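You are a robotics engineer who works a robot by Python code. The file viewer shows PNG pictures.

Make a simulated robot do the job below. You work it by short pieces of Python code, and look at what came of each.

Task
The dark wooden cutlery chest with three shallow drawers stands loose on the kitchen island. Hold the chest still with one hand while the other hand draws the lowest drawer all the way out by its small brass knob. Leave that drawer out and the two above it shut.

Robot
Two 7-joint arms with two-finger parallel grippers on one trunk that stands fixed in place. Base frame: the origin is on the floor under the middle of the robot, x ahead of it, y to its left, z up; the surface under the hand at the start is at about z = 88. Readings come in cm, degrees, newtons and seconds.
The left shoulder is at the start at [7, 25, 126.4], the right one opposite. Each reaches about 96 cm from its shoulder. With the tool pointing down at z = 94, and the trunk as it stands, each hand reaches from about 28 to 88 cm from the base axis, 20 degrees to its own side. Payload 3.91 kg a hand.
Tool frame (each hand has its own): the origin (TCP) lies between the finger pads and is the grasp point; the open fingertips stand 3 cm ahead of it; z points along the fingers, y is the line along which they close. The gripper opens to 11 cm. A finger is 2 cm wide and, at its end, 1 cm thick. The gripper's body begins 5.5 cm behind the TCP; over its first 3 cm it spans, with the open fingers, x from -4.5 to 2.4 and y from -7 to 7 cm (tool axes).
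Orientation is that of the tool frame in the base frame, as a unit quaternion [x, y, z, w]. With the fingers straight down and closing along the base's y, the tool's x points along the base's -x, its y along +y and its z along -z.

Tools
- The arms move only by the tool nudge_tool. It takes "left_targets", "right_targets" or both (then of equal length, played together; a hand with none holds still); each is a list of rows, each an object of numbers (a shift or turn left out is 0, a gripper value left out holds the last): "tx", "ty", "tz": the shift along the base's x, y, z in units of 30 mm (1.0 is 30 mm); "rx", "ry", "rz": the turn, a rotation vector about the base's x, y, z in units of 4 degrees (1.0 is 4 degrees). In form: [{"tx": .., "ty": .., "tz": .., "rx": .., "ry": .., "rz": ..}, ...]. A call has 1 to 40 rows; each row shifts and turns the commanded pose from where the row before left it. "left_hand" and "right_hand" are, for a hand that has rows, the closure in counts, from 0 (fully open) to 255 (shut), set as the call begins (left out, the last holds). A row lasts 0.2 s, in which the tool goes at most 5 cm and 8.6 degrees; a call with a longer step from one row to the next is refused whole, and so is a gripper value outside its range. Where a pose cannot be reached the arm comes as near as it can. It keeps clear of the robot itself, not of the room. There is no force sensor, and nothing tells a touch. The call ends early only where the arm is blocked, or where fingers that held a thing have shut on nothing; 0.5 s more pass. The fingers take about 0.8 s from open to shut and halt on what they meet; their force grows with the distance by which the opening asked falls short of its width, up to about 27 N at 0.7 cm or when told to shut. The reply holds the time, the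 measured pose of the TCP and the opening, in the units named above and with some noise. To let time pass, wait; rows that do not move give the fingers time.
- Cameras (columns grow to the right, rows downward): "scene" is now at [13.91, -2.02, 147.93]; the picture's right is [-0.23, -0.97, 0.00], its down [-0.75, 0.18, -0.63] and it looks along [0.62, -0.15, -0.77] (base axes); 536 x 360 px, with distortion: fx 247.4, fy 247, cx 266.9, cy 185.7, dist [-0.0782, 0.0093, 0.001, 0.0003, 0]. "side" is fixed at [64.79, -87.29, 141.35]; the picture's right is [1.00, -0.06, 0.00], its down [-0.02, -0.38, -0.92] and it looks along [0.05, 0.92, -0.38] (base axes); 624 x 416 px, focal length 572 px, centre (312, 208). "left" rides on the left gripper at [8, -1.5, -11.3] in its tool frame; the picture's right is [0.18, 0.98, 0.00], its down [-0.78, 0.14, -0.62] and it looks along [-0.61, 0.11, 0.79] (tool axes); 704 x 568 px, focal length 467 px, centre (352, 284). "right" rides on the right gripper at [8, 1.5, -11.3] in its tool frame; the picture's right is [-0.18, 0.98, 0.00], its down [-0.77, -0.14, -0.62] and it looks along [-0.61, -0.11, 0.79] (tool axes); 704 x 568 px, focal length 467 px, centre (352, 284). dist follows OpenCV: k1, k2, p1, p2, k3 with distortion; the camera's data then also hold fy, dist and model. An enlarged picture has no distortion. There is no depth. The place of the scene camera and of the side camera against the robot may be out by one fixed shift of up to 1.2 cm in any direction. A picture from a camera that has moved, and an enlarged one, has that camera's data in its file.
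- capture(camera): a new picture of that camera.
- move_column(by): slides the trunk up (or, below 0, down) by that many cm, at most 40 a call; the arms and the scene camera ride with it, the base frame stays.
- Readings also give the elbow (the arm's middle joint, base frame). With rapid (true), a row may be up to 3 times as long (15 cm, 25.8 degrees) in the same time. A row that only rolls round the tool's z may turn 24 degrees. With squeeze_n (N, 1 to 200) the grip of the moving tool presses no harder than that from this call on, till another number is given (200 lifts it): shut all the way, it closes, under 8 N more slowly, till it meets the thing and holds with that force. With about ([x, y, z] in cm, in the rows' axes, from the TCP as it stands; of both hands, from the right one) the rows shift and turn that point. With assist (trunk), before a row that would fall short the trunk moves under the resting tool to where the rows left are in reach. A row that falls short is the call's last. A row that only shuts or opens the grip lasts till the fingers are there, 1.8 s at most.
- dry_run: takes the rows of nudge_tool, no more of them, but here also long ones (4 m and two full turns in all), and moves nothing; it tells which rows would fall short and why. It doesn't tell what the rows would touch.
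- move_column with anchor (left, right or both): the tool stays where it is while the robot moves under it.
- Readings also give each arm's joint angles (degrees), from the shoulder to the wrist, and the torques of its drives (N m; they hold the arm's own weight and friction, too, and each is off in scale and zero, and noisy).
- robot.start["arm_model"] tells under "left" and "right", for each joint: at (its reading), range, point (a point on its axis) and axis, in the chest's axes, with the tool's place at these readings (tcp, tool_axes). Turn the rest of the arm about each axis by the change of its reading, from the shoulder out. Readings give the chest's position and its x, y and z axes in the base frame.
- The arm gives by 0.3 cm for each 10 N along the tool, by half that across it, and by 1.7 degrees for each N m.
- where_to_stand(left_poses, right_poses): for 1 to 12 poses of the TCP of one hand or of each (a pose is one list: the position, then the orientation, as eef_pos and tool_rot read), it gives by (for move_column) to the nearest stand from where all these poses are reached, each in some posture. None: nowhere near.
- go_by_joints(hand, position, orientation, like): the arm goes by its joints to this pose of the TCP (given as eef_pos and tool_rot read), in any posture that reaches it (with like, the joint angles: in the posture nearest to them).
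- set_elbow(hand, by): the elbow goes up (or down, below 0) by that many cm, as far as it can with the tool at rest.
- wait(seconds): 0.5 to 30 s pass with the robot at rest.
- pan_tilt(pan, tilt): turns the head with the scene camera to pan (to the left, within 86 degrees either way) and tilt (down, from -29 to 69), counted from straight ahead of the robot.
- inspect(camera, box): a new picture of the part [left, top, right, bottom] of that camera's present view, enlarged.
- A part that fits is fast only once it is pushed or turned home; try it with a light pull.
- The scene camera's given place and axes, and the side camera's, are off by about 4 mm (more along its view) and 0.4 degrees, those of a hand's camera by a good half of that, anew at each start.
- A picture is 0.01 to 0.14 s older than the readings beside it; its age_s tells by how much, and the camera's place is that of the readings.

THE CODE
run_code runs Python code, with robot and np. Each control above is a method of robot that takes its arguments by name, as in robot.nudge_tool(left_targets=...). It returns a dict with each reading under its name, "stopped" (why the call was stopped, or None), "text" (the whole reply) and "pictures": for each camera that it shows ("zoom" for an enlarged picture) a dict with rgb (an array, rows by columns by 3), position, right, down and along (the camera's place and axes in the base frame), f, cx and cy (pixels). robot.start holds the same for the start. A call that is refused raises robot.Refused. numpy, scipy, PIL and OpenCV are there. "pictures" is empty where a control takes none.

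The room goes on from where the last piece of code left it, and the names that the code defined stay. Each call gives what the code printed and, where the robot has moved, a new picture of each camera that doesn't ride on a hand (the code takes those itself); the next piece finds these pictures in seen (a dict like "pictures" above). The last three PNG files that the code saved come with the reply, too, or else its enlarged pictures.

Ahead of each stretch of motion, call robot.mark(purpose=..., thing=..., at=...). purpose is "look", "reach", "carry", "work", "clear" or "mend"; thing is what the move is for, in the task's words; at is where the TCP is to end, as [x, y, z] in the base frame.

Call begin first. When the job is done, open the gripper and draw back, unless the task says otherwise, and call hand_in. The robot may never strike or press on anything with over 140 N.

Request:
begin()

```text
The code runs in /workdir/runs/start0.
time_s: 0.0
left_eef_pos: [62.79, 17.99, 120.54]
left_tool_rot: [-0.001, 1.0, 0.0, -0.001]
left_grip_width: 11.02
left_joint angles: [92.3, 34.5, -73.1, 90.1, -88.2, 108.1, -123.8]
left_joint torques: [34.93, -2.59, 7.85, -0.74, 0.03, 0.3, -0.02]
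left_elbow: [40.99, 45.73, 128.31]
right_eef_pos: [55.41, -30.39, 119.71]
right_tool_rot: [-0.002, 1.0, 0.0, -0.001]
right_grip_width: 10.99
right_joint angles: [80.5, 52.0, -57.8, 105.6, -89.3, 115.2, -128.0]
right_joint torques: [19.91, 2.45, 8.89, -0.87, -0.18, 0.14, -0.03]
right_elbow: [32.87, -55.76, 122.9]
trunk travel left (down, up): [-69.9, 24.1]
chest position: [0.62, -0.12, 126.37]
chest axes: [[1.0, 0.0004, -0.0042], [-0.0004, 1.0, 0.0005], [0.0042, -0.0005, 1.0]]
head pan, tilt: [-13.3, 50.4]
at 0 s; pictures: scene, side
```

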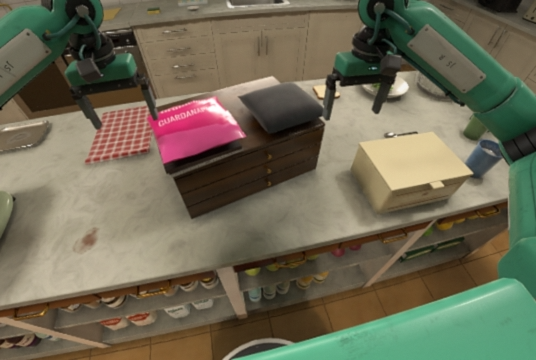

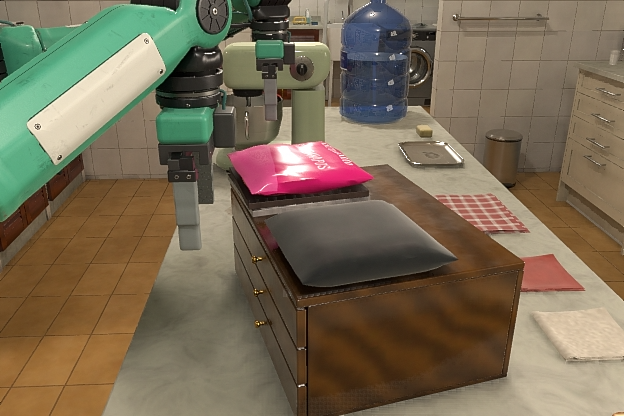

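```python
from PIL import Image
import cv2
st=robot.start
print(st.keys())
print(st['arm_model'])
for k,p in st['pictures'].items():
    print(k,{a:(b if a!='rgb' else b.shape) for a,b in p.items()})
def save(p,name):
    Image.fromarray(np.asarray(p['rgb']).astype(np.uint8)).save(name)
z1=robot.inspect(camera='scene',box=[130,60,370,240])['pictures']['zoom']
z2=robot.inspect(camera='side',box=[200,120,560,416])['pictures']['zoom']
z3=robot.inspect(camera='scene',box=[235,135,315,205])['pictures']['zoom']
for i,z in enumerate([z1,z2,z3]):
    save(z,f'z{i+1}.png'); print({a:(b if a!='rgb' else b.shape) for a,b in z.items()})
```

```text
dict_keys(['stopped', 'text', 'time_s', 'left_eef_pos', 'left_tool_rot', 'left_grip_width', 'left_joint angles', 'left_joint torques', 'left_elbow', 'right_eef_pos', 'right_tool_rot', 'right_grip_width', 'right_joint angles', 'right_joint torques', 'right_elbow', 'trunk travel left (down, up)', 'chest position', 'chest axes', 'head pan, tilt', 'pictures', 'arm_model'])
{'left': {'at': [92.27, 34.48, -73.09, 90.1, -88.16, 108.08, -123.79], 'range': [[-66.0, 170.0], [-23.0, 147.0], [-147.0, 147.0], [2.0, 144.0], [-164.0, 164.0], [-115.0, 115.0], [-172.0, 172.0]], 'point': [[6.47, 17.5, 0.05], [6.47, 25.06, 0.05], [16.35, 31.85, 0.48], [40.47, 46.13, 2.11], [48.35, 37.91, 5.91], [61.61, 18.05, 13.83], [61.65, 18.04, 8.33]], 'axis': [[0.0, -1.0, 0.0005], [-0.0438, 0.0005, 0.999], [-0.8235, -0.5661, -0.0359], [0.2065, -0.2402, -0.9485], [-0.5269, 0.7895, -0.3147], [0.8307, 0.5568, 0.006], [-0.0075, 0.0004, 1.0]], 'slides': [False, False, False, False, False, False, False], 'tcp': [61.75, 18.04, -5.17], 'tool_axes': [[-1.0, -0.0008, -0.0075], [-0.0008, 1.0, -0.0004], [0.0075, -0.0004, -1.0]]}, 'right': {'at': [80.48, 51.98, -57.76, 105.6, -89.3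, 115.23, -127.96], 'range': [[-66.0, 170.0], [-23.0, 147.0], [-147.0, 147.0], [2.0, 144.0], [-164.0, 164.0], [-115.0, 115.0], [-172.0, 172.0]], 'point': [[6.47, -17.38, 0.07], [6.47, -24.94, 0.07], [13.76, -34.39, -1.11], [32.27, -55.41, -3.05], [40.39, -48.2, 2.08], [54.29, -30.23, 12.9], [54.34, -30.24, 7.4]], 'axis': [[0.0, -1.0, 0.0005], [-0.1612, -0.0005, -0.9869], [0.6079, -0.7878, -0.0989], [-0.2784, -0.3281, 0.9027], [0.5528, 0.7139, 0.4299], [-0.7888, 0.6146, -0.0063], [0.0074, -0.0007, -1.0]], 'slides': [False, False, False, False, False, False, False], 'tcp': [54.44, -30.25, -6.1], 'tool_axes': [[-1.0, -0.0006, -0.0074], [-0.0006, 1.0, -0.0007], [0.0074, -0.0007, -1.0]]}}
scene {'position': array([ 13.91,  -2.02, 147.93]), 'right': array([-2.294e-01, -9.733e-01,  5.000e-04]), 'down': array([-0.7527,  0.1771, -0.6341]), 'along': array([ 0.6171, -0.1458, -0.7733]), 'f': 247.4, 'cx': 266.9, 'cy': 185.7, 'fy': 247.0, 'dist': array([-0.0782,  0.0093,  0.001 ,  0.0003,  0.    ]), 'model': 'radial', 'age_s': 0.039, 'rgb': (360, 536, 3)}
right {'position': array([ 47.51, -28.9 , 131.15]), 'right': array([0.1765, 0.9843, 0.0013]), 'down': array([ 0.7768, -0.1401,  0.6139]), 'along': array([ 0.6045, -0.1073, -0.7894]), 'f': 467.0, 'cx': 352.0, 'cy': 284.0, 'age_s': 0.023, 'rgb': (568, 704, 3)}
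left {'position': array([ 54.63,  16.42, 131.98]), 'right': array([-0.1785,  0.9839,  0.0021]), 'down': array([0.7768, 0.1396, 0.614 ]), 'along': array([ 0.6039,  0.1113, -0.7893]), 'f': 467.0, 'cx': 352.0, 'cy': 284.0, 'age_s': 0.053, 'rgb': (568, 704, 3)}
side {'position': array([ 64.79, -87.29, 141.35]), 'right': array([ 0.9985, -0.055 ,  0.    ]), 'down': array([-0.0211, -0.3823, -0.9238]), 'along': array([ 0.0508,  0.9224, -0.3829]), 'f': 571.5, 'cx': 312.0, 'cy': 208.0, 'age_s': 0.022, 'rgb': (416, 624, 3)}
{'position': array([ 13.91,  -2.02, 147.93]), 'right': array([-2.294e-01, -9.733e-01,  5.000e-04]), 'down': array([-0.7527,  0.1771, -0.6341]), 'along': array([ 0.6171, -0.1458, -0.7733]), 'f': 470.0, 'cx': 302.8, 'cy': 251.1, 'age_s': 0.039, 'rgb': (357, 536, 3)}
{'position': array([ 64.79, -87.29, 141.35]), 'right': array([ 0.9985, -0.055 ,  0.    ]), 'down': array([-0.0211, -0.3823, -0.9238]), 'along': array([ 0.0508,  0.9224, -0.3829]), 'f': 803.2, 'cx': 216.4, 'cy': 123.7, 'age_s': 0.022, 'rgb': (416, 624, 3)}
{'position': array([ 13.91,  -2.02, 147.93]), 'right': array([-2.294e-01, -9.733e-01,  5.000e-04]), 'down': array([-0.7527,  0.1771, -0.6341]), 'along': array([ 0.6171, -0.1458, -0.7733]), 'f': 1253.1, 'cx': 226.3, 'cy': 259.0, 'age_s': 0.039, 'rgb': (357, 536, 3)}
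at 0 s; pictures: z1.png, z2.png, z3.png
```

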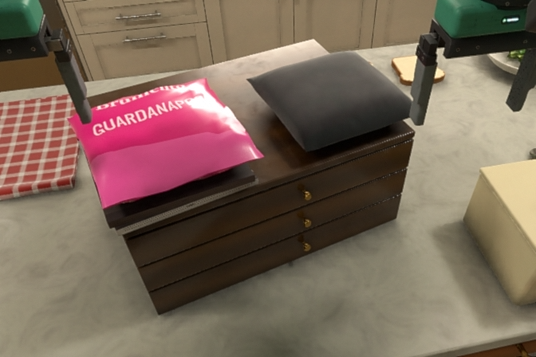

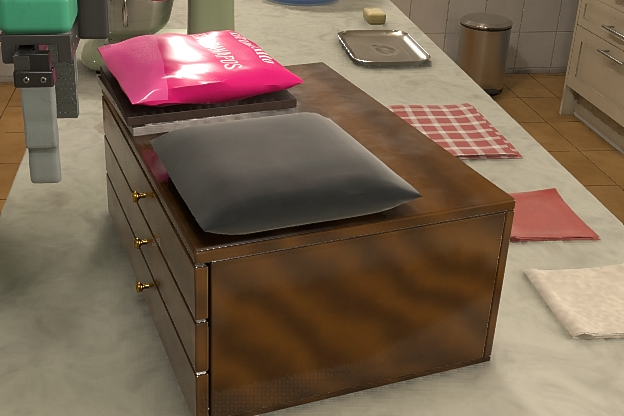

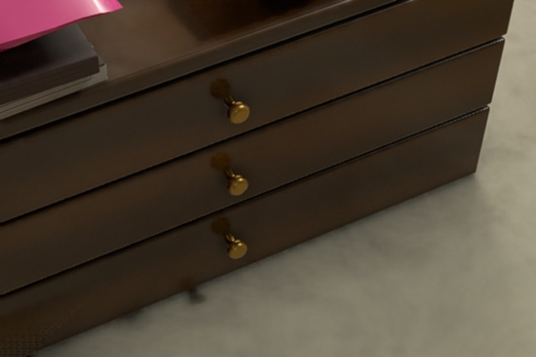

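```python
save(st['pictures']['left'],'l0.png'); save(st['pictures']['right'],'r0.png')
z4=robot.inspect(camera='side',box=[220,235,330,345])['pictures']['zoom']
save(z4,'z4.png'); print({a:(b if a!='rgb' else b.shape) for a,b in z4.items()})
```

```text
{'position': array([ 64.79, -87.29, 141.35]), 'right': array([ 0.9985, -0.055 ,  0.    ]), 'down': array([-0.0211, -0.3823, -0.9238]), 'along': array([ 0.0508,  0.9224, -0.3829]), 'f': 2161.2, 'cx': 451.9, 'cy': -102.1, 'age_s': 0.022, 'rgb': (416, 624, 3)}
at 0 s; pictures: l0.png, r0.png, z4.png
```

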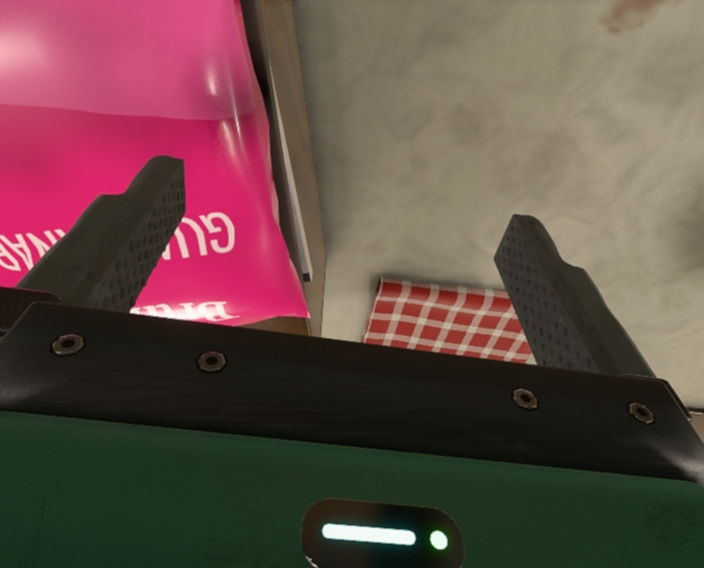

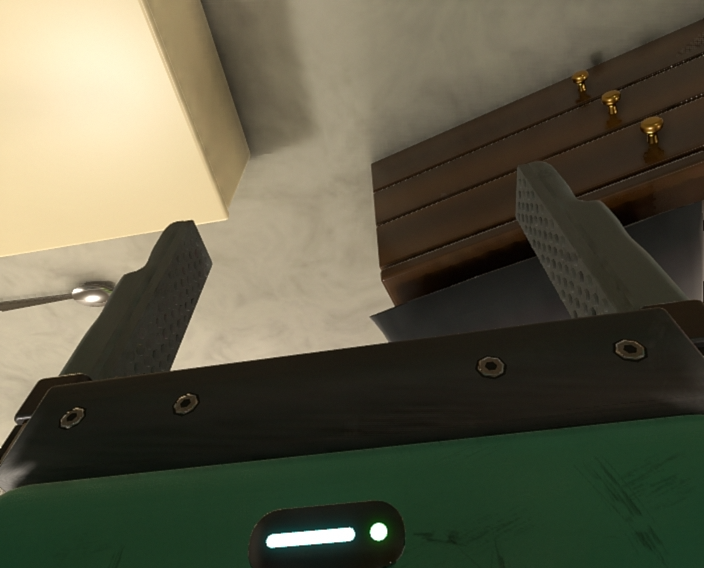

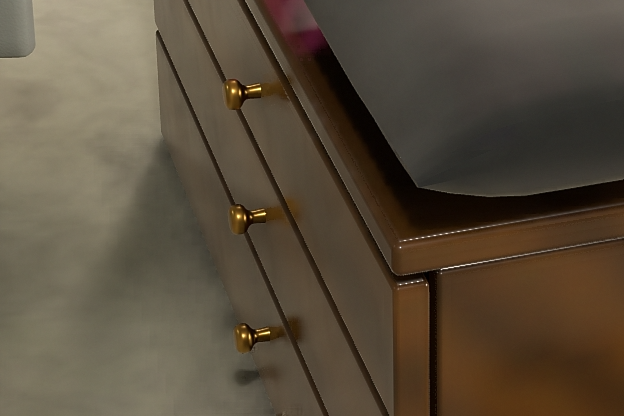

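```python
def ray(p,u,v):
    x=(u-p['cx'])/p['f']; y=(v-p['cy'])/p.get('fy',p['f'])
    if 'dist' in p:
        K=np.array([[p['f'],0,p['cx']],[0,p['fy'],p['cy']],[0,0,1]])
        x,y=cv2.undistortPoints(np.array([[[u,v]]],float),K,np.array(p['dist']))[0,0]
    d=np.array(p['right'])*x+np.array(p['down'])*y+np.array(p['along'])
    return np.array(p['position'],float),d/np.linalg.norm(d)
def tri(*rs):
    A=np.zeros((3,3));b=np.zeros(3)
    for o,d in rs:
        M=np.eye(3)-np.outer(d,d);A+=M;b+=M@o
    X=np.linalg.solve(A,b)
    return X.round(2),[round(float(np.linalg.norm(np.cross(X-o,d))),2) for o,d in rs]
def atz(r,z):
    o,d=r;return (o+d*(z-o[2])/d[2]).round(2)
def proj(p,X):
    v=np.array(X)-p['position'];z=v@p['along']
    return np.array([p['cx']+p['f']*(v@p['right'])/z,p['cy']+p['f']*(v@p['down'])/z])
R0=st['pictures']['right'];L0=st['pictures']['left'];S0=st['pictures']['side'];C0=st['pictures']['scene']
for n,a,b,c in [('top',(238.5,113),(234,94),(652,125)),('mid',(238,185),(238,219),(610,97)),('low',(237,249),(244,337),(580,76))]:
    print(n,tri(ray(z3,*a),ray(z4,*b),ray(R0,*c)),tri(ray(z3,*a),ray(z4,*b)),tri(ray(z3,*a),ray(R0,*c)),tri(ray(z4,*b),ray(R0,*c)))
print('top front right',tri(ray(z1,414,131),ray(z4,398,241),ray(R0,382,281)))
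print('bot front right',tri(ray(z3,476,173),ray(R0,371,164)))
print('top back right',tri(ray(z1,313,39),ray(z2,514,199)))
print('top back left',tri(ray(z2,322,62),ray(z1,86,81)))
print('bot front left',tri(ray(z1,158,315),ray(z4,162,138)))
for z in (87.5,88,88.5):
  print(z,atz(ray(z1,158,315),z),atz(ray(z3,476,173),z),atz(ray(R0,371,164),z),atz(ray(z2,490,360),z))
for z in (102,103,104):
  print(z,atz(ray(z1,122,236),z),atz(ray(z1,414,131),z),atz(ray(z1,313,39),z),atz(ray(z2,514,199),z),atz(ray(z2,322,62),z))
```

```text
top (array([ 60.22, -13.08, 102.56]), [0.68, 0.27, 0.54]) (array([ 60.2 , -13.38, 102.4 ]), [0.42, 0.42]) (array([ 59.79, -13.16, 102.96]), [0.56, 0.56]) (array([ 60.53, -12.39, 102.29]), [0.1, 0.1])
mid (array([ 60.18, -13.12,  97.  ]), [0.63, 0.26, 0.46]) (array([ 60.14, -13.38,  96.89]), [0.4, 0.4]) (array([ 59.84, -13.18,  97.33]), [0.51, 0.51]) (array([ 60.45, -12.56,  96.76]), [0.06, 0.06])
low (array([ 60.19, -13.08,  91.45]), [0.64, 0.28, 0.45]) (array([ 60.15, -13.34,  91.37]), [0.43, 0.43]) (array([ 59.84, -13.14,  91.8 ]), [0.52, 0.52]) (array([ 60.46, -12.52,  91.17]), [0.03, 0.03])
top front right (array([ 66.11, -30.53, 106.38]), [0.67, 0.2, 0.48])
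bot front right (array([ 65.89, -30.73,  87.74]), [0.62, 0.62])
top back right (array([ 95.71, -23.15, 106.34]), [0.25, 0.25])
top back left (array([ 84.97,  14.97, 108.27]), [0.73, 0.73])
bot front left (array([55.2 , 10.58, 87.63]), [0.21, 0.21])
87.5 [55.06 10.5  87.5 ] [ 65.51 -31.16  87.5 ] [ 66.5  -30.34  87.5 ] [ 96.43 -22.21  87.5 ]
88 [54.72 10.4  88.  ] [ 65.08 -30.92  88.  ] [ 66.28 -30.32  88.  ] [ 96.14 -22.82  88.  ]
88.5 [54.38 10.29 88.5 ] [ 64.65 -30.68  88.5 ] [ 66.07 -30.31  88.5 ] [ 95.85 -23.42  88.5 ]
102 [ 58.4   11.58 102.  ] [ 70.66 -33.68 102.  ] [103.65 -25.29 102.  ] [ 99.89 -14.69 102.  ] [ 87.96  31.86 102.  ]
103 [ 57.43  11.28 103.  ] [ 69.43 -33.   103.  ] [101.7  -24.79 103.  ] [ 99.   -16.54 103.  ] [ 87.37  28.83 103.  ]
104 [ 56.46  10.98 104.  ] [ 68.19 -32.31 104.  ] [ 99.74 -24.28 104.  ] [ 98.1  -18.38 104.  ] [ 86.79  25.81 104.  ]
at 0 s; pictures: none, as the robot has not moved
```

```python
def rectify(p,z,xr,yr,s=12):
    xs=np.arange(xr[1],xr[0],-1/s); ys=np.arange(yr[1],yr[0],-1/s)
    X,Y=np.meshgrid(xs,ys,indexing='ij')
    V=np.stack([X,Y,np.full_like(X,z)],-1)-p['position']
    d=V@p['along'];x=V@p['right']/d;y=V@p['down']/d
    if 'dist' in p:
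        k1,k2,p1,p2,k3=p['dist'];r2=x*x+y*y;f=1+k1*r2+k2*r2*r2
        x,y=x*f+2*p1*x*y+p2*(r2+2*x*x),y*f+p1*(r2+2*y*y)+2*p2*x*y
    im=cv2.remap(np.asarray(p['rgb']).astype(np.uint8),(p['cx']+p['f']*x).astype(np.float32),(p['cy']+p.get('fy',p['f'])*y).astype(np.float32),cv2.INTER_CUBIC)
    im=(255*(im/255.)**0.7).astype(np.uint8)
    for gx in range(int(np.ceil(xr[0]/10)*10),int(xr[1]),10):
        r=int((xr[1]-gx)*s);cv2.line(im,(0,r),(im.shape[1],r),(0,255,255),1);cv2.putText(im,str(gx),(2,r-2),0,.45,(255,255,0),1)
    for gy in range(int(np.ceil(yr[0]/10)*10),int(yr[1]),10):
        c=int((yr[1]-gy)*s);cv2.line(im,(c,0),(c,im.shape[0]),(0,255,255),1);cv2.putText(im,str(gy),(c+2,12),0,.45,(255,255,0),1)
    return im
a=rectify(z1,106.3,(48,100),(-36,22),11);b=rectify(z2,106.3,(48,100),(-36,22),11)
Image.fromarray(np.hstack([a,b])).save('top.png')
Image.fromarray(rectify(C0,88,(20,100),(-70,40),8)).save('counter.png')
z5=robot.inspect(camera='scene',box=[310,10,430,125])['pictures']['zoom'];save(z5,'z5.png')
```

```text
at 0 s; pictures: top.png, counter.png, z5.png
```

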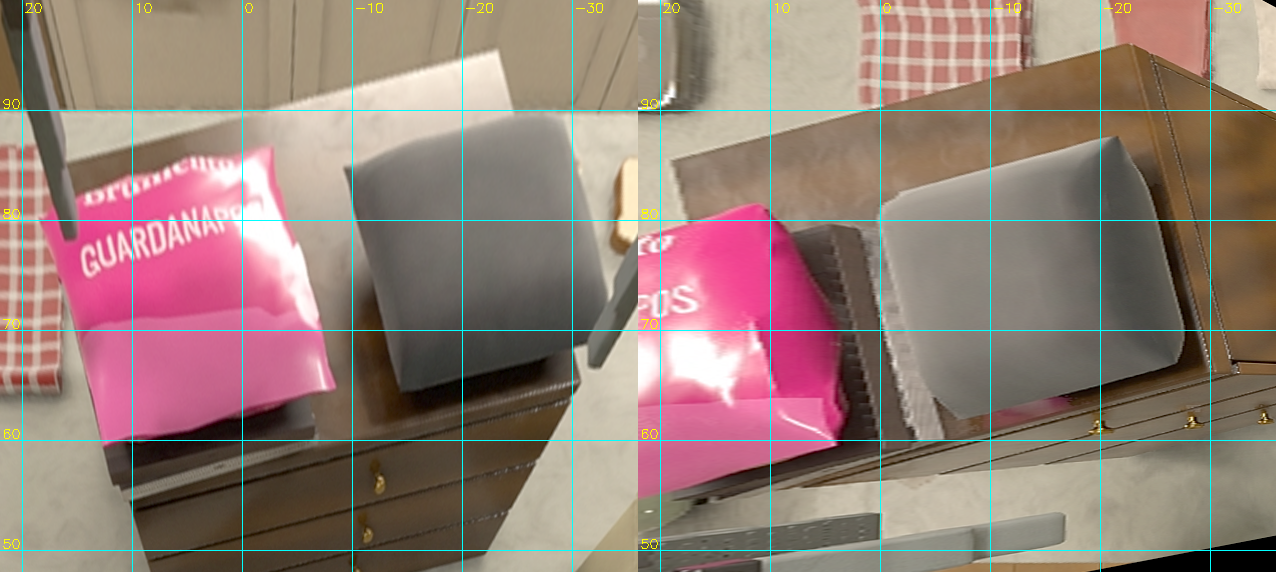

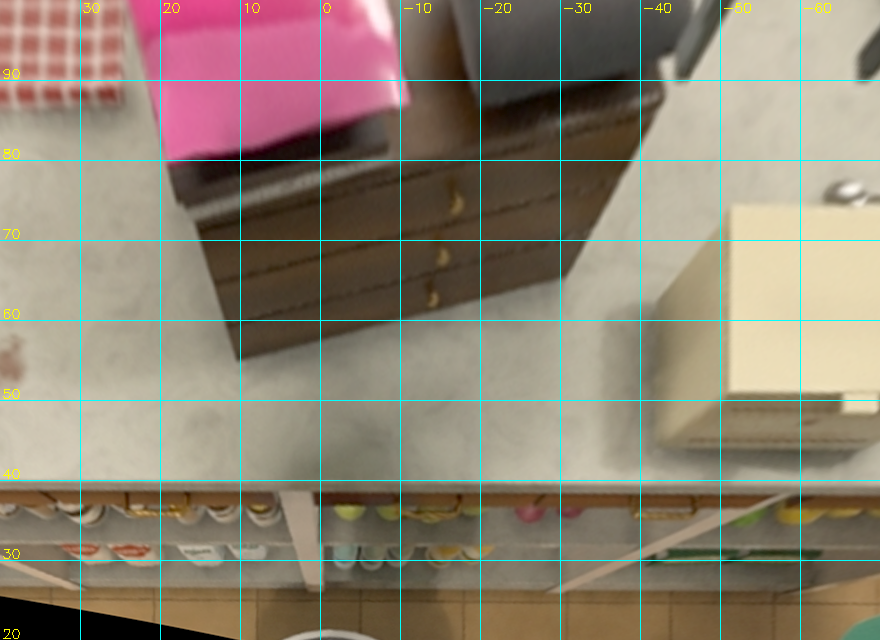

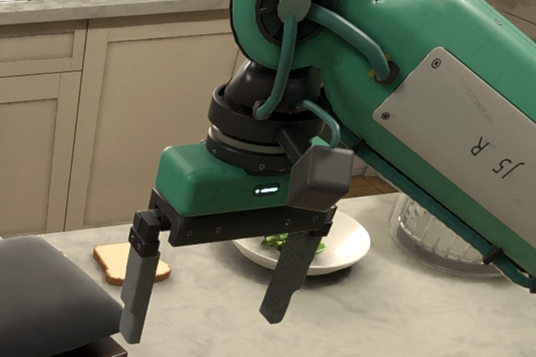

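```python
z6=robot.inspect(camera='scene',box=[195,80,315,160])['pictures']['zoom']
z7=robot.inspect(camera='side',box=[220,130,400,250])['pictures']['zoom']
def saveg(p,name,g=0.65,k=2):
    im=(255*(np.asarray(p['rgb'])/255.)**g).astype(np.uint8)
    Image.fromarray(cv2.resize(im,None,fx=k,fy=k,interpolation=cv2.INTER_CUBIC)).save(name)
saveg(z6,'z6.png');saveg(z7,'z7.png')
z8=robot.inspect(camera='right',box=[540,30,700,170])['pictures']['zoom'];saveg(z8,'z8.png',k=1)
print({a:(b if a!='rgb' else b.shape) for a,b in z8.items()})
```

```text
{'position': array([ 47.51, -28.9 , 131.15]), 'right': array([0.1765, 0.9843, 0.0013]), 'down': array([ 0.7768, -0.1401,  0.6139]), 'along': array([ 0.6045, -0.1073, -0.7894]), 'f': 1894.8, 'cx': -724.1, 'cy': 1030.5, 'age_s': 0.023, 'rgb': (568, 704, 3)}
at 0 s; pictures: z6.png, z7.png, z8.png
```

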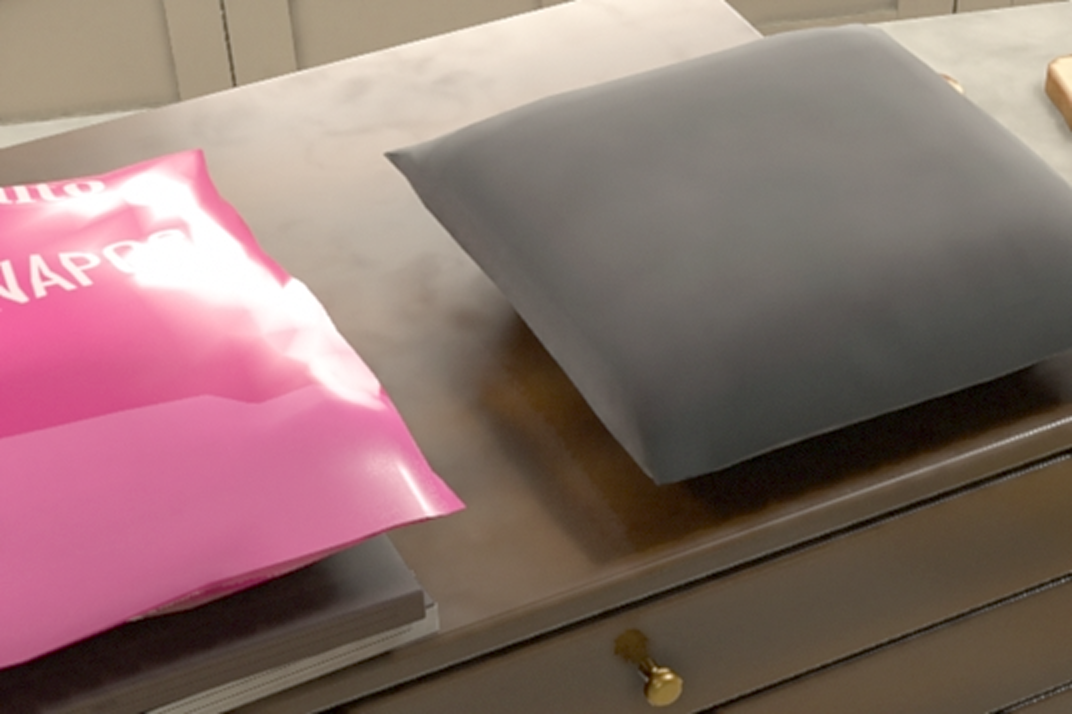

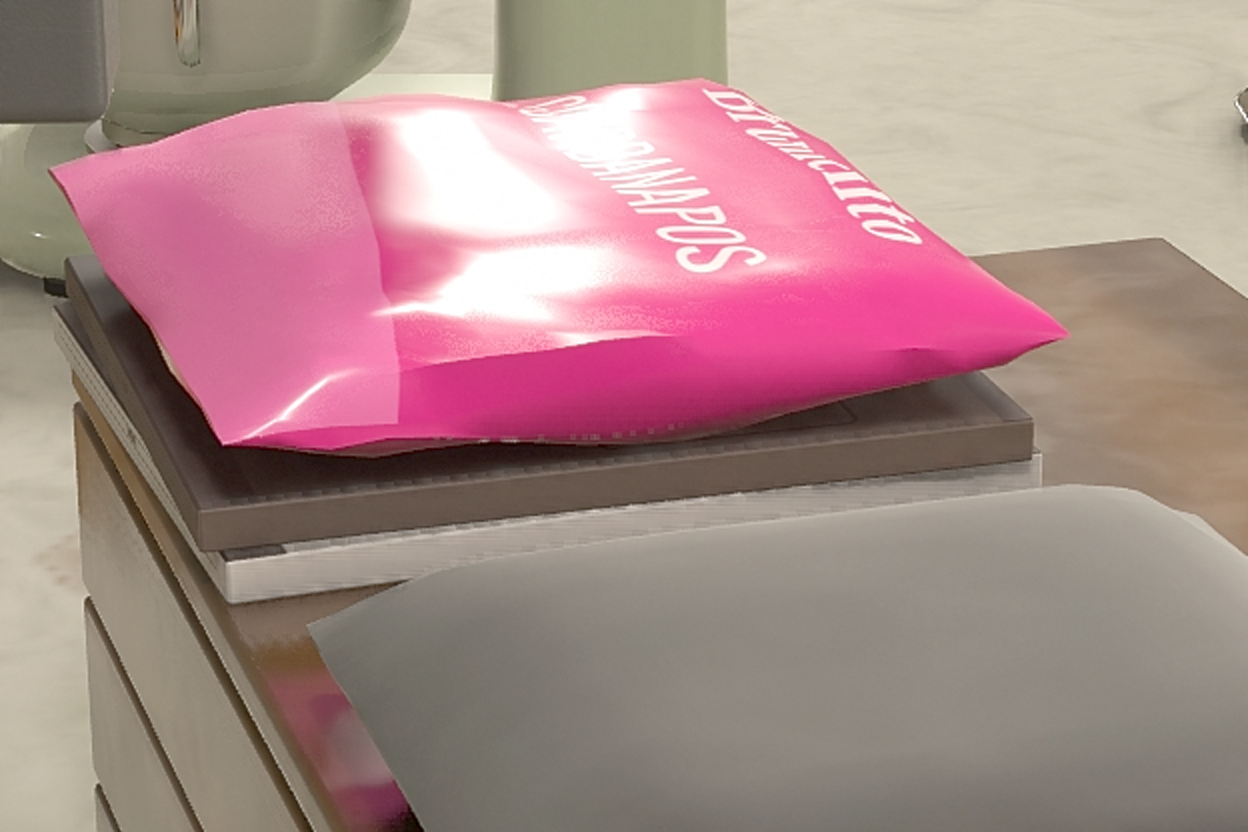

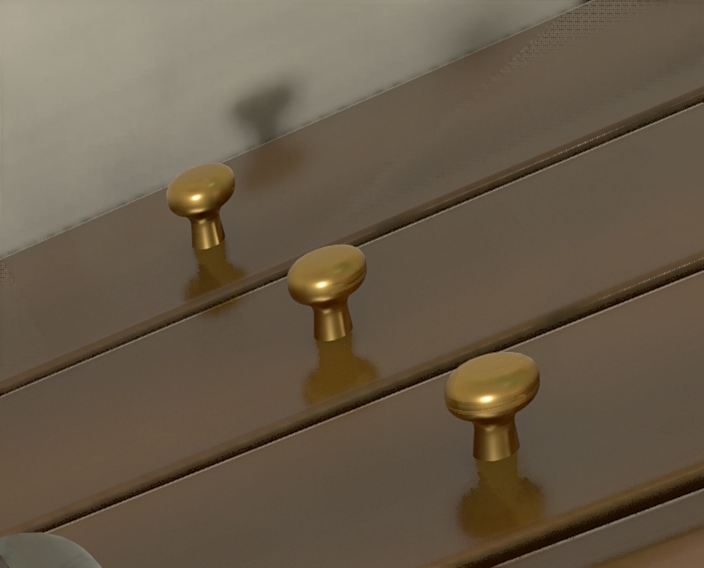

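```python
def T(a,b): return tri(ray(z6,a[0]/2,a[1]/2),ray(z7,b[0]/2,b[1]/2))
P={}
for n,a,b in [('packFR',(465,507),(223,444)),('packBR',(202,150),(1071,336)),('book2FR',(423,590),(199,512)),('book1FRtop',(437,603),(227,561)),('book1FRbot',(438,632),(229,603)),('cushFL',(658,484),(307,626)),('cushBL',(385,154),(1200,514))]:
    P[n]=T(a,b)[0];print(n,T(a,b))
yaw=np.radians(14.3)
nin=np.array([np.cos(yaw),np.sin(yaw),0]);lat=np.array([-np.sin(yaw),np.cos(yaw),0])
O=np.array([66.1,-30.5,0])
for n,v in P.items(): print(n,'depth',round((v-O)@nin,2),'lat',round((v-O)@lat,2),v[2])
K=tri(ray(z8,201,189),ray(z4,244,337));print(K,(K[0]-O)@nin,(K[0]-O)@lat)
B=tri(ray(z8,209,240),ray(z4,269,334));print(B,(B[0]-O)@nin,(B[0]-O)@lat)
print('dia',68/z8['f']*((K[0]-z8['position'])@z8['along']), 30/z4['f']*((K[0]-z4['position'])@z4['along']))
print('left edge',atz(ray(L0,292,0),106.3),atz(ray(L0,326,270),106.3))
# front direction from seams in right camera
for (a,b,z) in [((372,193),(704,52),93.9),((376,226),(704,93),99.5),((371,164),(704,20),88.2)]:
    A_,B_=atz(ray(R0,*a),z),atz(ray(R0,*b),z);d=B_-A_;print(A_,B_,np.degrees(np.arctan2(-d[0],d[1])))
for (a,b,z) in [((0,393),(704,100),93.9),((40,530),(704,266),99.5)]:
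    A_,B_=atz(ray(z8,*a),z),atz(ray(z8,*b),z);d=B_-A_;print(A_,B_,np.degrees(np.arctan2(-d[0],d[1])))
A_,B_=atz(ray(z2,322,62),106.3),atz(ray(z2,514,199),106.3);d=A_-B_;print(A_,B_,np.degrees(np.arctan2(-d[0],d[1])))
A_=atz(ray(z4,398,241),106.3);d=B_-A_;print(A_,np.degrees(np.arctan2(d[1],d[0])))
```

```text
packFR (array([ 60.05,  -7.79, 110.5 ]), [0.35, 0.35])
packBR (array([ 79.2 ,  -2.7 , 110.78]), [0.31, 0.31])
book2FR (array([ 59.38,  -6.35, 108.38]), [0.34, 0.34])
book1FRtop (array([ 59.96,  -6.76, 107.35]), [0.36, 0.36])
book1FRbot (array([ 59.94,  -6.69, 106.3 ]), [0.38, 0.38])
cushFL (array([ 61.91, -13.64, 108.77]), [0.35, 0.35])
cushBL (array([ 81.12,  -8.76, 108.77]), [0.36, 0.36])
packFR depth -0.25 lat 23.5 110.5
packBR depth 19.56 lat 23.7 110.78
book2FR depth -0.55 lat 25.06 108.38
book1FRtop depth -0.09 lat 24.52 107.35
book1FRbot depth -0.09 lat 24.59 106.3
cushFL depth 0.1 lat 17.37 108.77
cushBL depth 19.92 lat 17.36 108.77
(array([ 60.47, -12.53,  91.2 ]), [0.05, 0.05]) -1.0169863091929805 18.803817135010483
(array([ 61.5 , -12.24,  91.13]), [0.08, 0.08]) 0.052729607845690724 18.830422714014052
dia 1.349892195482373 1.2207329677956693
left edge [ 58.04  14.21 106.3 ] [ 73.4   18.08 106.3 ]
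[ 66.39 -30.45  93.9 ] [59.49 -4.91 93.9 ] 15.118356725525173
[ 66.42 -30.34  99.5 ] [60.29 -7.83 99.5 ] 15.233578937338288
[ 66.2  -30.32  88.2 ] [58.8 -1.9 88.2] 14.594608842140119
[ 62.87 -17.08  93.9 ] [59.68 -4.86 93.9 ] 14.6304169231725
[ 63.17 -18.03  99.5 ] [60.47 -7.79 99.5 ] 14.771100938509198
[ 85.43  18.84 106.3 ] [ 96.05 -22.63 106.3 ] 14.36410808929324
[ 66.28 -30.17 106.3 ] 14.212718616779329
at 0 s; pictures: none, as the robot has not moved
```

```python
from scipy.spatial.transform import Rotation as Rot
z9=robot.inspect(camera='right',box=[490,140,704,330])['pictures']['zoom'];saveg(z9,'z9.png',k=1)
z10=robot.inspect(camera='right',box=[20,200,240,400])['pictures']['zoom'];saveg(z10,'z10.png',k=1)
z11=robot.inspect(camera='side',box=[130,100,270,260])['pictures']['zoom'];saveg(z11,'z11.png',k=2,g=.8)
print(z11['f'])
```

```text
1485.8
at 0 s; pictures: z9.png, z10.png, z11.png
```

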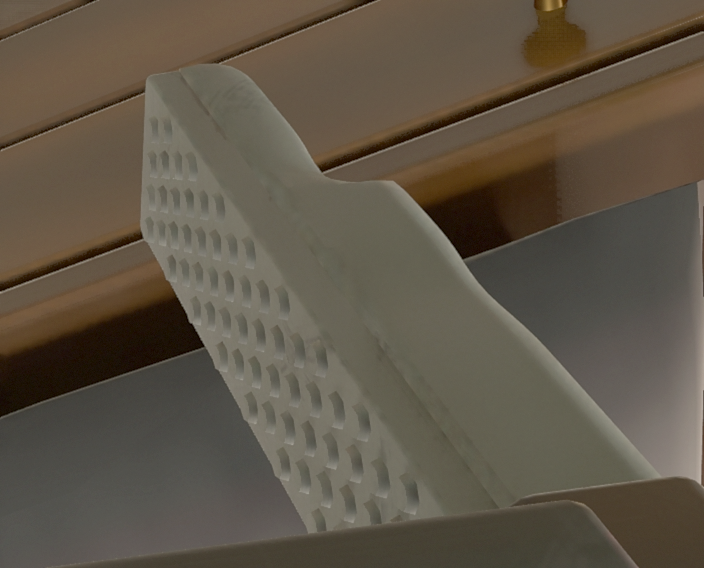

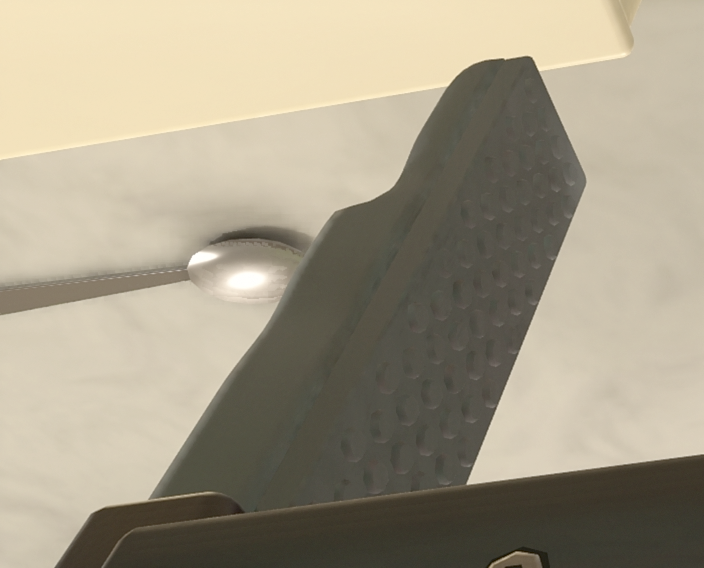

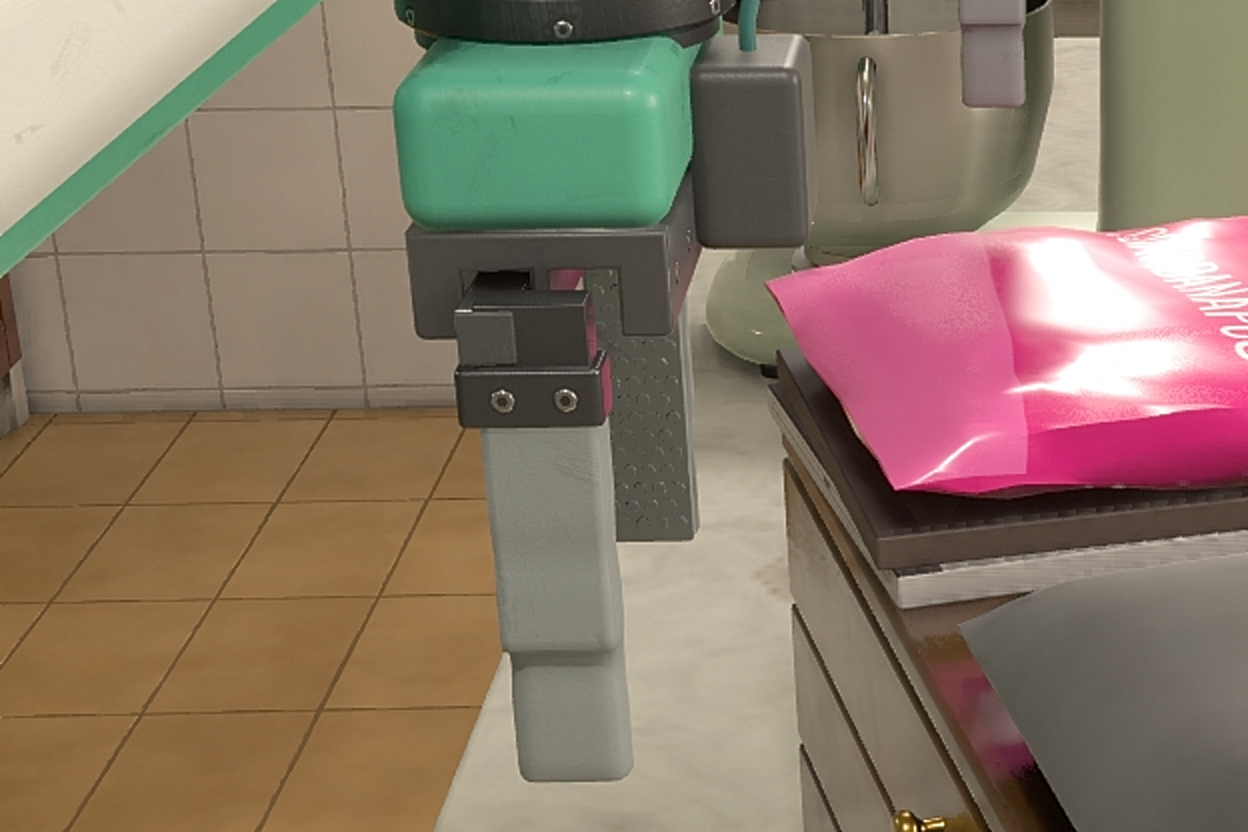

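```python
def toolpt(p,u,v,pos,q,axis,val):
    o,d=ray(p,u,v);Rm=Rot.from_quat(q).as_matrix();o=Rm.T@(o-np.array(pos));d=Rm.T@d
    return (o+d*(val-o[axis])/d[axis]).round(2)
pr,qr=st['right_eef_pos'],st['right_tool_rot']
print(toolpt(z9,147,76,pr,qr,1,5.5),toolpt(z9,141,234,pr,qr,1,5.5),toolpt(z10,531,57,pr,qr,1,-5.5),toolpt(z10,586,182,pr,qr,1,-5.5))
for uv in [(240,72),(325,178),(393,182),(480,285),(655,476)]: print(toolpt(z9,*uv,pr,qr,0,1))
print('side cam check: fingertip',proj(z11,np.array(pr)+[0,-6.3,-3])*2, 'seen (576,781)')
print('scene check', proj(z5,np.array(pr)+[-1,5.5,-3]),proj(z5,np.array(pr)+[-1,-5.5,-3]))
yaw=np.radians(14.5)
nin=np.array([np.cos(yaw),np.sin(yaw),0]);lat=np.array([-np.sin(yaw),np.cos(yaw),0]);up=np.array([0,0,1.])
Rdown=Rot.from_quat([0,1,0,0])
def Rtool(pitch,yw=yaw): # pitch below horizontal
    return Rot.from_euler('z',yw)*Rot.from_euler('y',-(90-pitch),degrees=True)*Rdown
def rows(poses):
    out=[]
    for (p0,r0),(p1,r1) in zip(poses[:-1],poses[1:]):
        t=(np.array(p1)-np.array(p0))/3;r=(r1*r0.inv()).as_rotvec(degrees=True)/4
        out.append(dict(tx=float(t[0]),ty=float(t[1]),tz=float(t[2]),rx=float(r[0]),ry=float(r[1]),rz=float(r[2])))
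    return out
Kn=np.array([60.47,-12.53,91.2])
for pitch in (40,45):
    Rg=Rtool(pitch);zt=Rg.as_matrix()[:,2]
    G=Kn-2.6*zt
    poses=[(pr,Rot.from_quat(qr)),(G-7*nin+2*up,Rg),(G,Rg)]+[(G-nin*d,Rg) for d in (5,10,15,20,24,28)]
    print(pitch,G,robot.dry_run(right_targets=rows(poses))['text'])
    H=O+10*nin+21.2*lat+109*up
    print(robot.where_to_stand(left_poses=[list(H)+list(Rtool(90).as_quat())]*8,right_poses=[list(p)+list(r.as_quat()) for p,r in poses[1:]])['text'])
pl,ql=st['left_eef_pos'],st['left_tool_rot']
for yw in (yaw,yaw+np.pi/2):
    print(robot.dry_run(left_targets=rows([(pl,Rot.from_quat(ql)),(H+10*up,Rtool(90,yw)),(H-up,Rtool(90,yw))]))['text'])
```

```text
[1.09 5.5  2.2 ] [-0.81  5.5   2.21] [ 0.68 -5.5   3.  ] [-1.24 -5.5   2.97]
[1.   6.42 2.13]
[ 1.    6.41 -0.17]
[ 1.    6.9  -0.42]
[ 1.    6.87 -2.11]
[ 1.    6.91 -4.45]
side cam check: fingertip [557.45649344 754.74954086] seen (576,781)
scene check [133.03604804 334.5254854 ] [263.28563879 315.60634714]
40 [ 58.54172529 -13.02868575  92.87124779] right hand would fall short: row 1, 2, 3, 4, 5, 6, 7, 8 (row 1: joint 5 at its end (1 is at the shoulder); short by 1.7 cm and 3.0 degrees; the last pose is in reach with the trunk moved by 5.0 cm; with assist the robot looks for a place from which the rows are in reach)
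by: 10.0
45 [ 58.69008222 -12.99031804  93.03847763] right hand would fall short: row 4, 5, 6, 7, 8 (row 4: joint 5 at its end (1 is at the shoulder); short by 3.8 cm and 0.0 degrees; the last pose is in reach with the trunk moved by 10.0 cm; with assist the robot looks for a place from which the rows are in reach)
by: 10.0
every row is in reach
every row is in reach
at 0 s; pictures: scene, side
```

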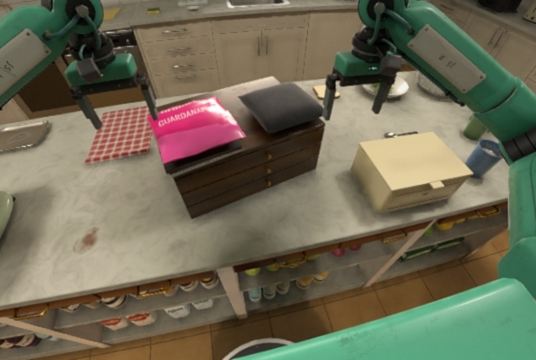

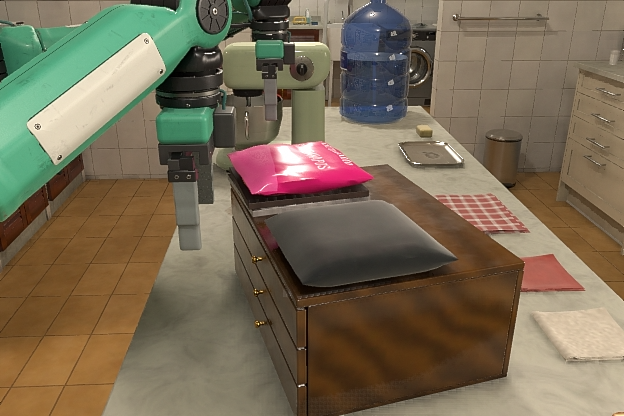

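```python
from scipy.spatial.transform import Slerp
AM=st['arm_model']
def fk(side,q,cp=None,ca=None):
    m=AM[side];pts=[np.array(p,float) for p in m['point']];ax=[np.array(a,float)/np.linalg.norm(a) for a in m['axis']]
    tcp=np.array(m['tcp'],float);Rm=np.array(m['tool_axes'],float).T
    for i in range(7):
        Ri=Rot.from_rotvec(ax[i]*np.radians(q[i]-m['at'][i])).as_matrix();c=pts[i].copy()
        for j in range(i+1,7): pts[j]=c+Ri@(pts[j]-c);ax[j]=Ri@ax[j]
        tcp=c+Ri@(tcp-c);Rm=Ri@Rm
    cp=np.array(st['chest position'] if cp is None else cp);C=np.array(st['chest axes'] if ca is None else ca).T
    return cp+C@tcp,C@Rm,[cp+C@p for p in pts],[C@a for a in ax]
print(fk('right',st['right_joint angles'])[0],pr)
def seg(a,b,n):
    s=Slerp([0,1],Rot.concatenate([a[1],b[1]]))
    return [(np.array(a[0])*(1-t)+np.array(b[0])*t,s(t)) for t in np.linspace(0,1,n+1)[1:]]
for pitch in (42,46,50):
  for h in (0,5,10,15,20):
    Rg=Rtool(pitch);zt=Rg.as_matrix()[:,2]
    G=Kn-2.6*zt-h*up
    a=(np.array(pr),Rot.from_quat(qr));a2=(np.array(pr)-h*up,Rot.from_quat(qr));b=(G-6*nin+1*up,Rg)
    poses=[a]+seg(a,a2,2)+seg(a2,b,7)+[(G,Rg)]+[(G-nin*d,Rg) for d in np.arange(2,33,2)]
    print(pitch,h,robot.dry_run(right_targets=rows(poses))['text'])
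```

```text
[ 55.04986417 -30.35350152 120.0191667 ] [55.41, -30.39, 119.71]
42 0 right hand would fall short: row 9, 10, 11, 12, 13, 14, 15, 16, 17, 18, 19, 20, 21, 22, 23, 24, 25, 26 (row 9: joint 5 at its end (1 is at the shoulder); short by 1.0 cm and 2.0 degrees; the last pose is in reach with the trunk moved by 10.0 cm; with assist the robot looks for a place from which the rows are in reach)
42 5 right hand would fall short: row 9, 10, 11, 12, 13, 14, 15, 16, 17, 18, 19, 20, 21, 22, 23, 24, 25, 26 (row 9: joint 5 at its end (1 is at the shoulder); short by 2.8 cm and 5.0 degrees; the last pose is in reach with the trunk moved by 5.0 cm; with assist the robot looks for a place from which the rows are in reach)
42 10 right hand would fall short: row 9, 10, 11, 12, 13, 14, 15, 16, 17, 18, 19, 20, 21, 22, 23, 24, 25, 26 (row 9: joint 5 at its end (1 is at the shoulder); short by 4.5 cm and 7.0 degrees; another posture of the arm reaches the last pose; with assist the robot looks for a place from which the rows are in reach)
42 15 right hand would fall short: row 8, 9, 10, 11, 12, 13, 14, 15, 16, 17, 18, 19, 20, 21, 22, 23, 24, 25, 26 (row 8: joint 5 at its end (1 is at the shoulder); short by 1.6 cm and 3.0 degrees; another posture of the arm reaches the last pose; with assist the robot looks for a place from which the rows are in reach)
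42 20 right hand would fall short: row 8, 9, 10, 11, 12, 13, 14, 15, 16, 17, 18, 19, 20, 21, 22, 23, 24, 25, 26 (row 8: joint 5 at its end (1 is at the shoulder); short by 3.1 cm and 5.0 degrees; another posture of the arm reaches the last pose; with assist the robot looks for a place from which the rows are in reach)
46 0 right hand would fall short: row 15, 16, 17, 18, 19, 20, 21, 22, 23, 24, 25, 26 (row 15: joint 5 at its end (1 is at the shoulder); short by 1.9 cm and 0.0 degrees; the last pose is in reach with the trunk moved by 10.0 cm; with assist the robot looks for a place from which the rows are in reach)
46 5 right hand would fall short: row 9, 10, 11, 12, 13, 14, 15, 16, 17, 18, 19, 20, 21, 22, 23, 24, 25, 26 (row 9: joint 5 at its end (1 is at the shoulder); short by 1.0 cm and 2.0 degrees; the last pose is in reach with the trunk moved by 5.0 cm; with assist the robot looks for a place from which the rows are in reach)
46 10 right hand would fall short: row 9, 10, 11, 12, 13, 14, 15, 16, 17, 18, 19, 20, 21, 22, 23, 24, 25, 26 (row 9: joint 5 at its end (1 is at the shoulder); short by 2.8 cm and 4.0 degrees; another posture of the arm reaches the last pose; with assist the robot looks for a place from which the rows are in reach)
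46 15 right hand would fall short: row 9, 10, 11, 12, 13, 14, 15, 16, 17, 18, 19, 20, 21, 22, 23, 24, 25, 26 (row 9: joint 5 at its end (1 is at the shoulder); short by 4.3 cm and 7.0 degrees; another posture of the arm reaches the last pose; with assist the robot looks for a place from which the rows are in reach)
46 20 right hand would fall short: row 8, 9, 10, 11, 12, 13, 14, 15, 16, 17, 18, 19, 20, 21, 22, 23, 24, 25, 26 (row 8: joint 5 at its end (1 is at the shoulder); short by 1.5 cm and 3.0 degrees; another posture of the arm reaches the last pose; with assist the robot looks for a place from which the rows are in reach)
50 0 right hand would fall short: row 18, 19, 20, 21, 22, 23, 24, 25, 26 (row 18: joint 5 at its end (1 is at the shoulder); short by 1.2 cm and 0.0 degrees; the last pose is in reach with the trunk moved by 10.0 cm; with assist the robot looks for a place from which the rows are in reach)
50 5 right hand would fall short: row 15, 16, 17, 18, 19, 20, 21, 22, 23, 24, 25, 26 (row 15: joint 5 at its end (1 is at the shoulder); short by 1.7 cm and 0.0 degrees; the last pose is in reach with the trunk moved by 5.0 cm; with assist the robot looks for a place from which the rows are in reach)
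50 10 right hand would fall short: row 9, 12, 13, 14, 15, 16, 17, 18, 19, 20, 21, 22, 23, 24, 25, 26 (row 9: joint 5 at its end (1 is at the shoulder); short by 0.9 cm and 1.0 degrees; another posture of the arm reaches the last pose; with assist the robot looks for a place from which the rows are in reach)
50 15 right hand would fall short: row 9, 10, 11, 12, 13, 14, 15, 16, 17, 18, 19, 20, 21, 22, 23, 24, 25, 26 (row 9: joint 5 at its end (1 is at the shoulder); short by 2.4 cm and 4.0 degrees; another posture of the arm reaches the last pose; with assist the robot looks for a place from which the rows are in reach)
50 20 right hand would fall short: row 9, 10, 11, 12, 13, 14, 15, 16, 17, 18, 19, 20, 21, 22, 23, 24, 25, 26 (row 9: joint 5 at its end (1 is at the shoulder); short by 4.0 cm and 6.0 degrees; another posture of the arm reaches the last pose; with assist the robot looks for a place from which the rows are in reach)
at 0 s; pictures: scene, side
```

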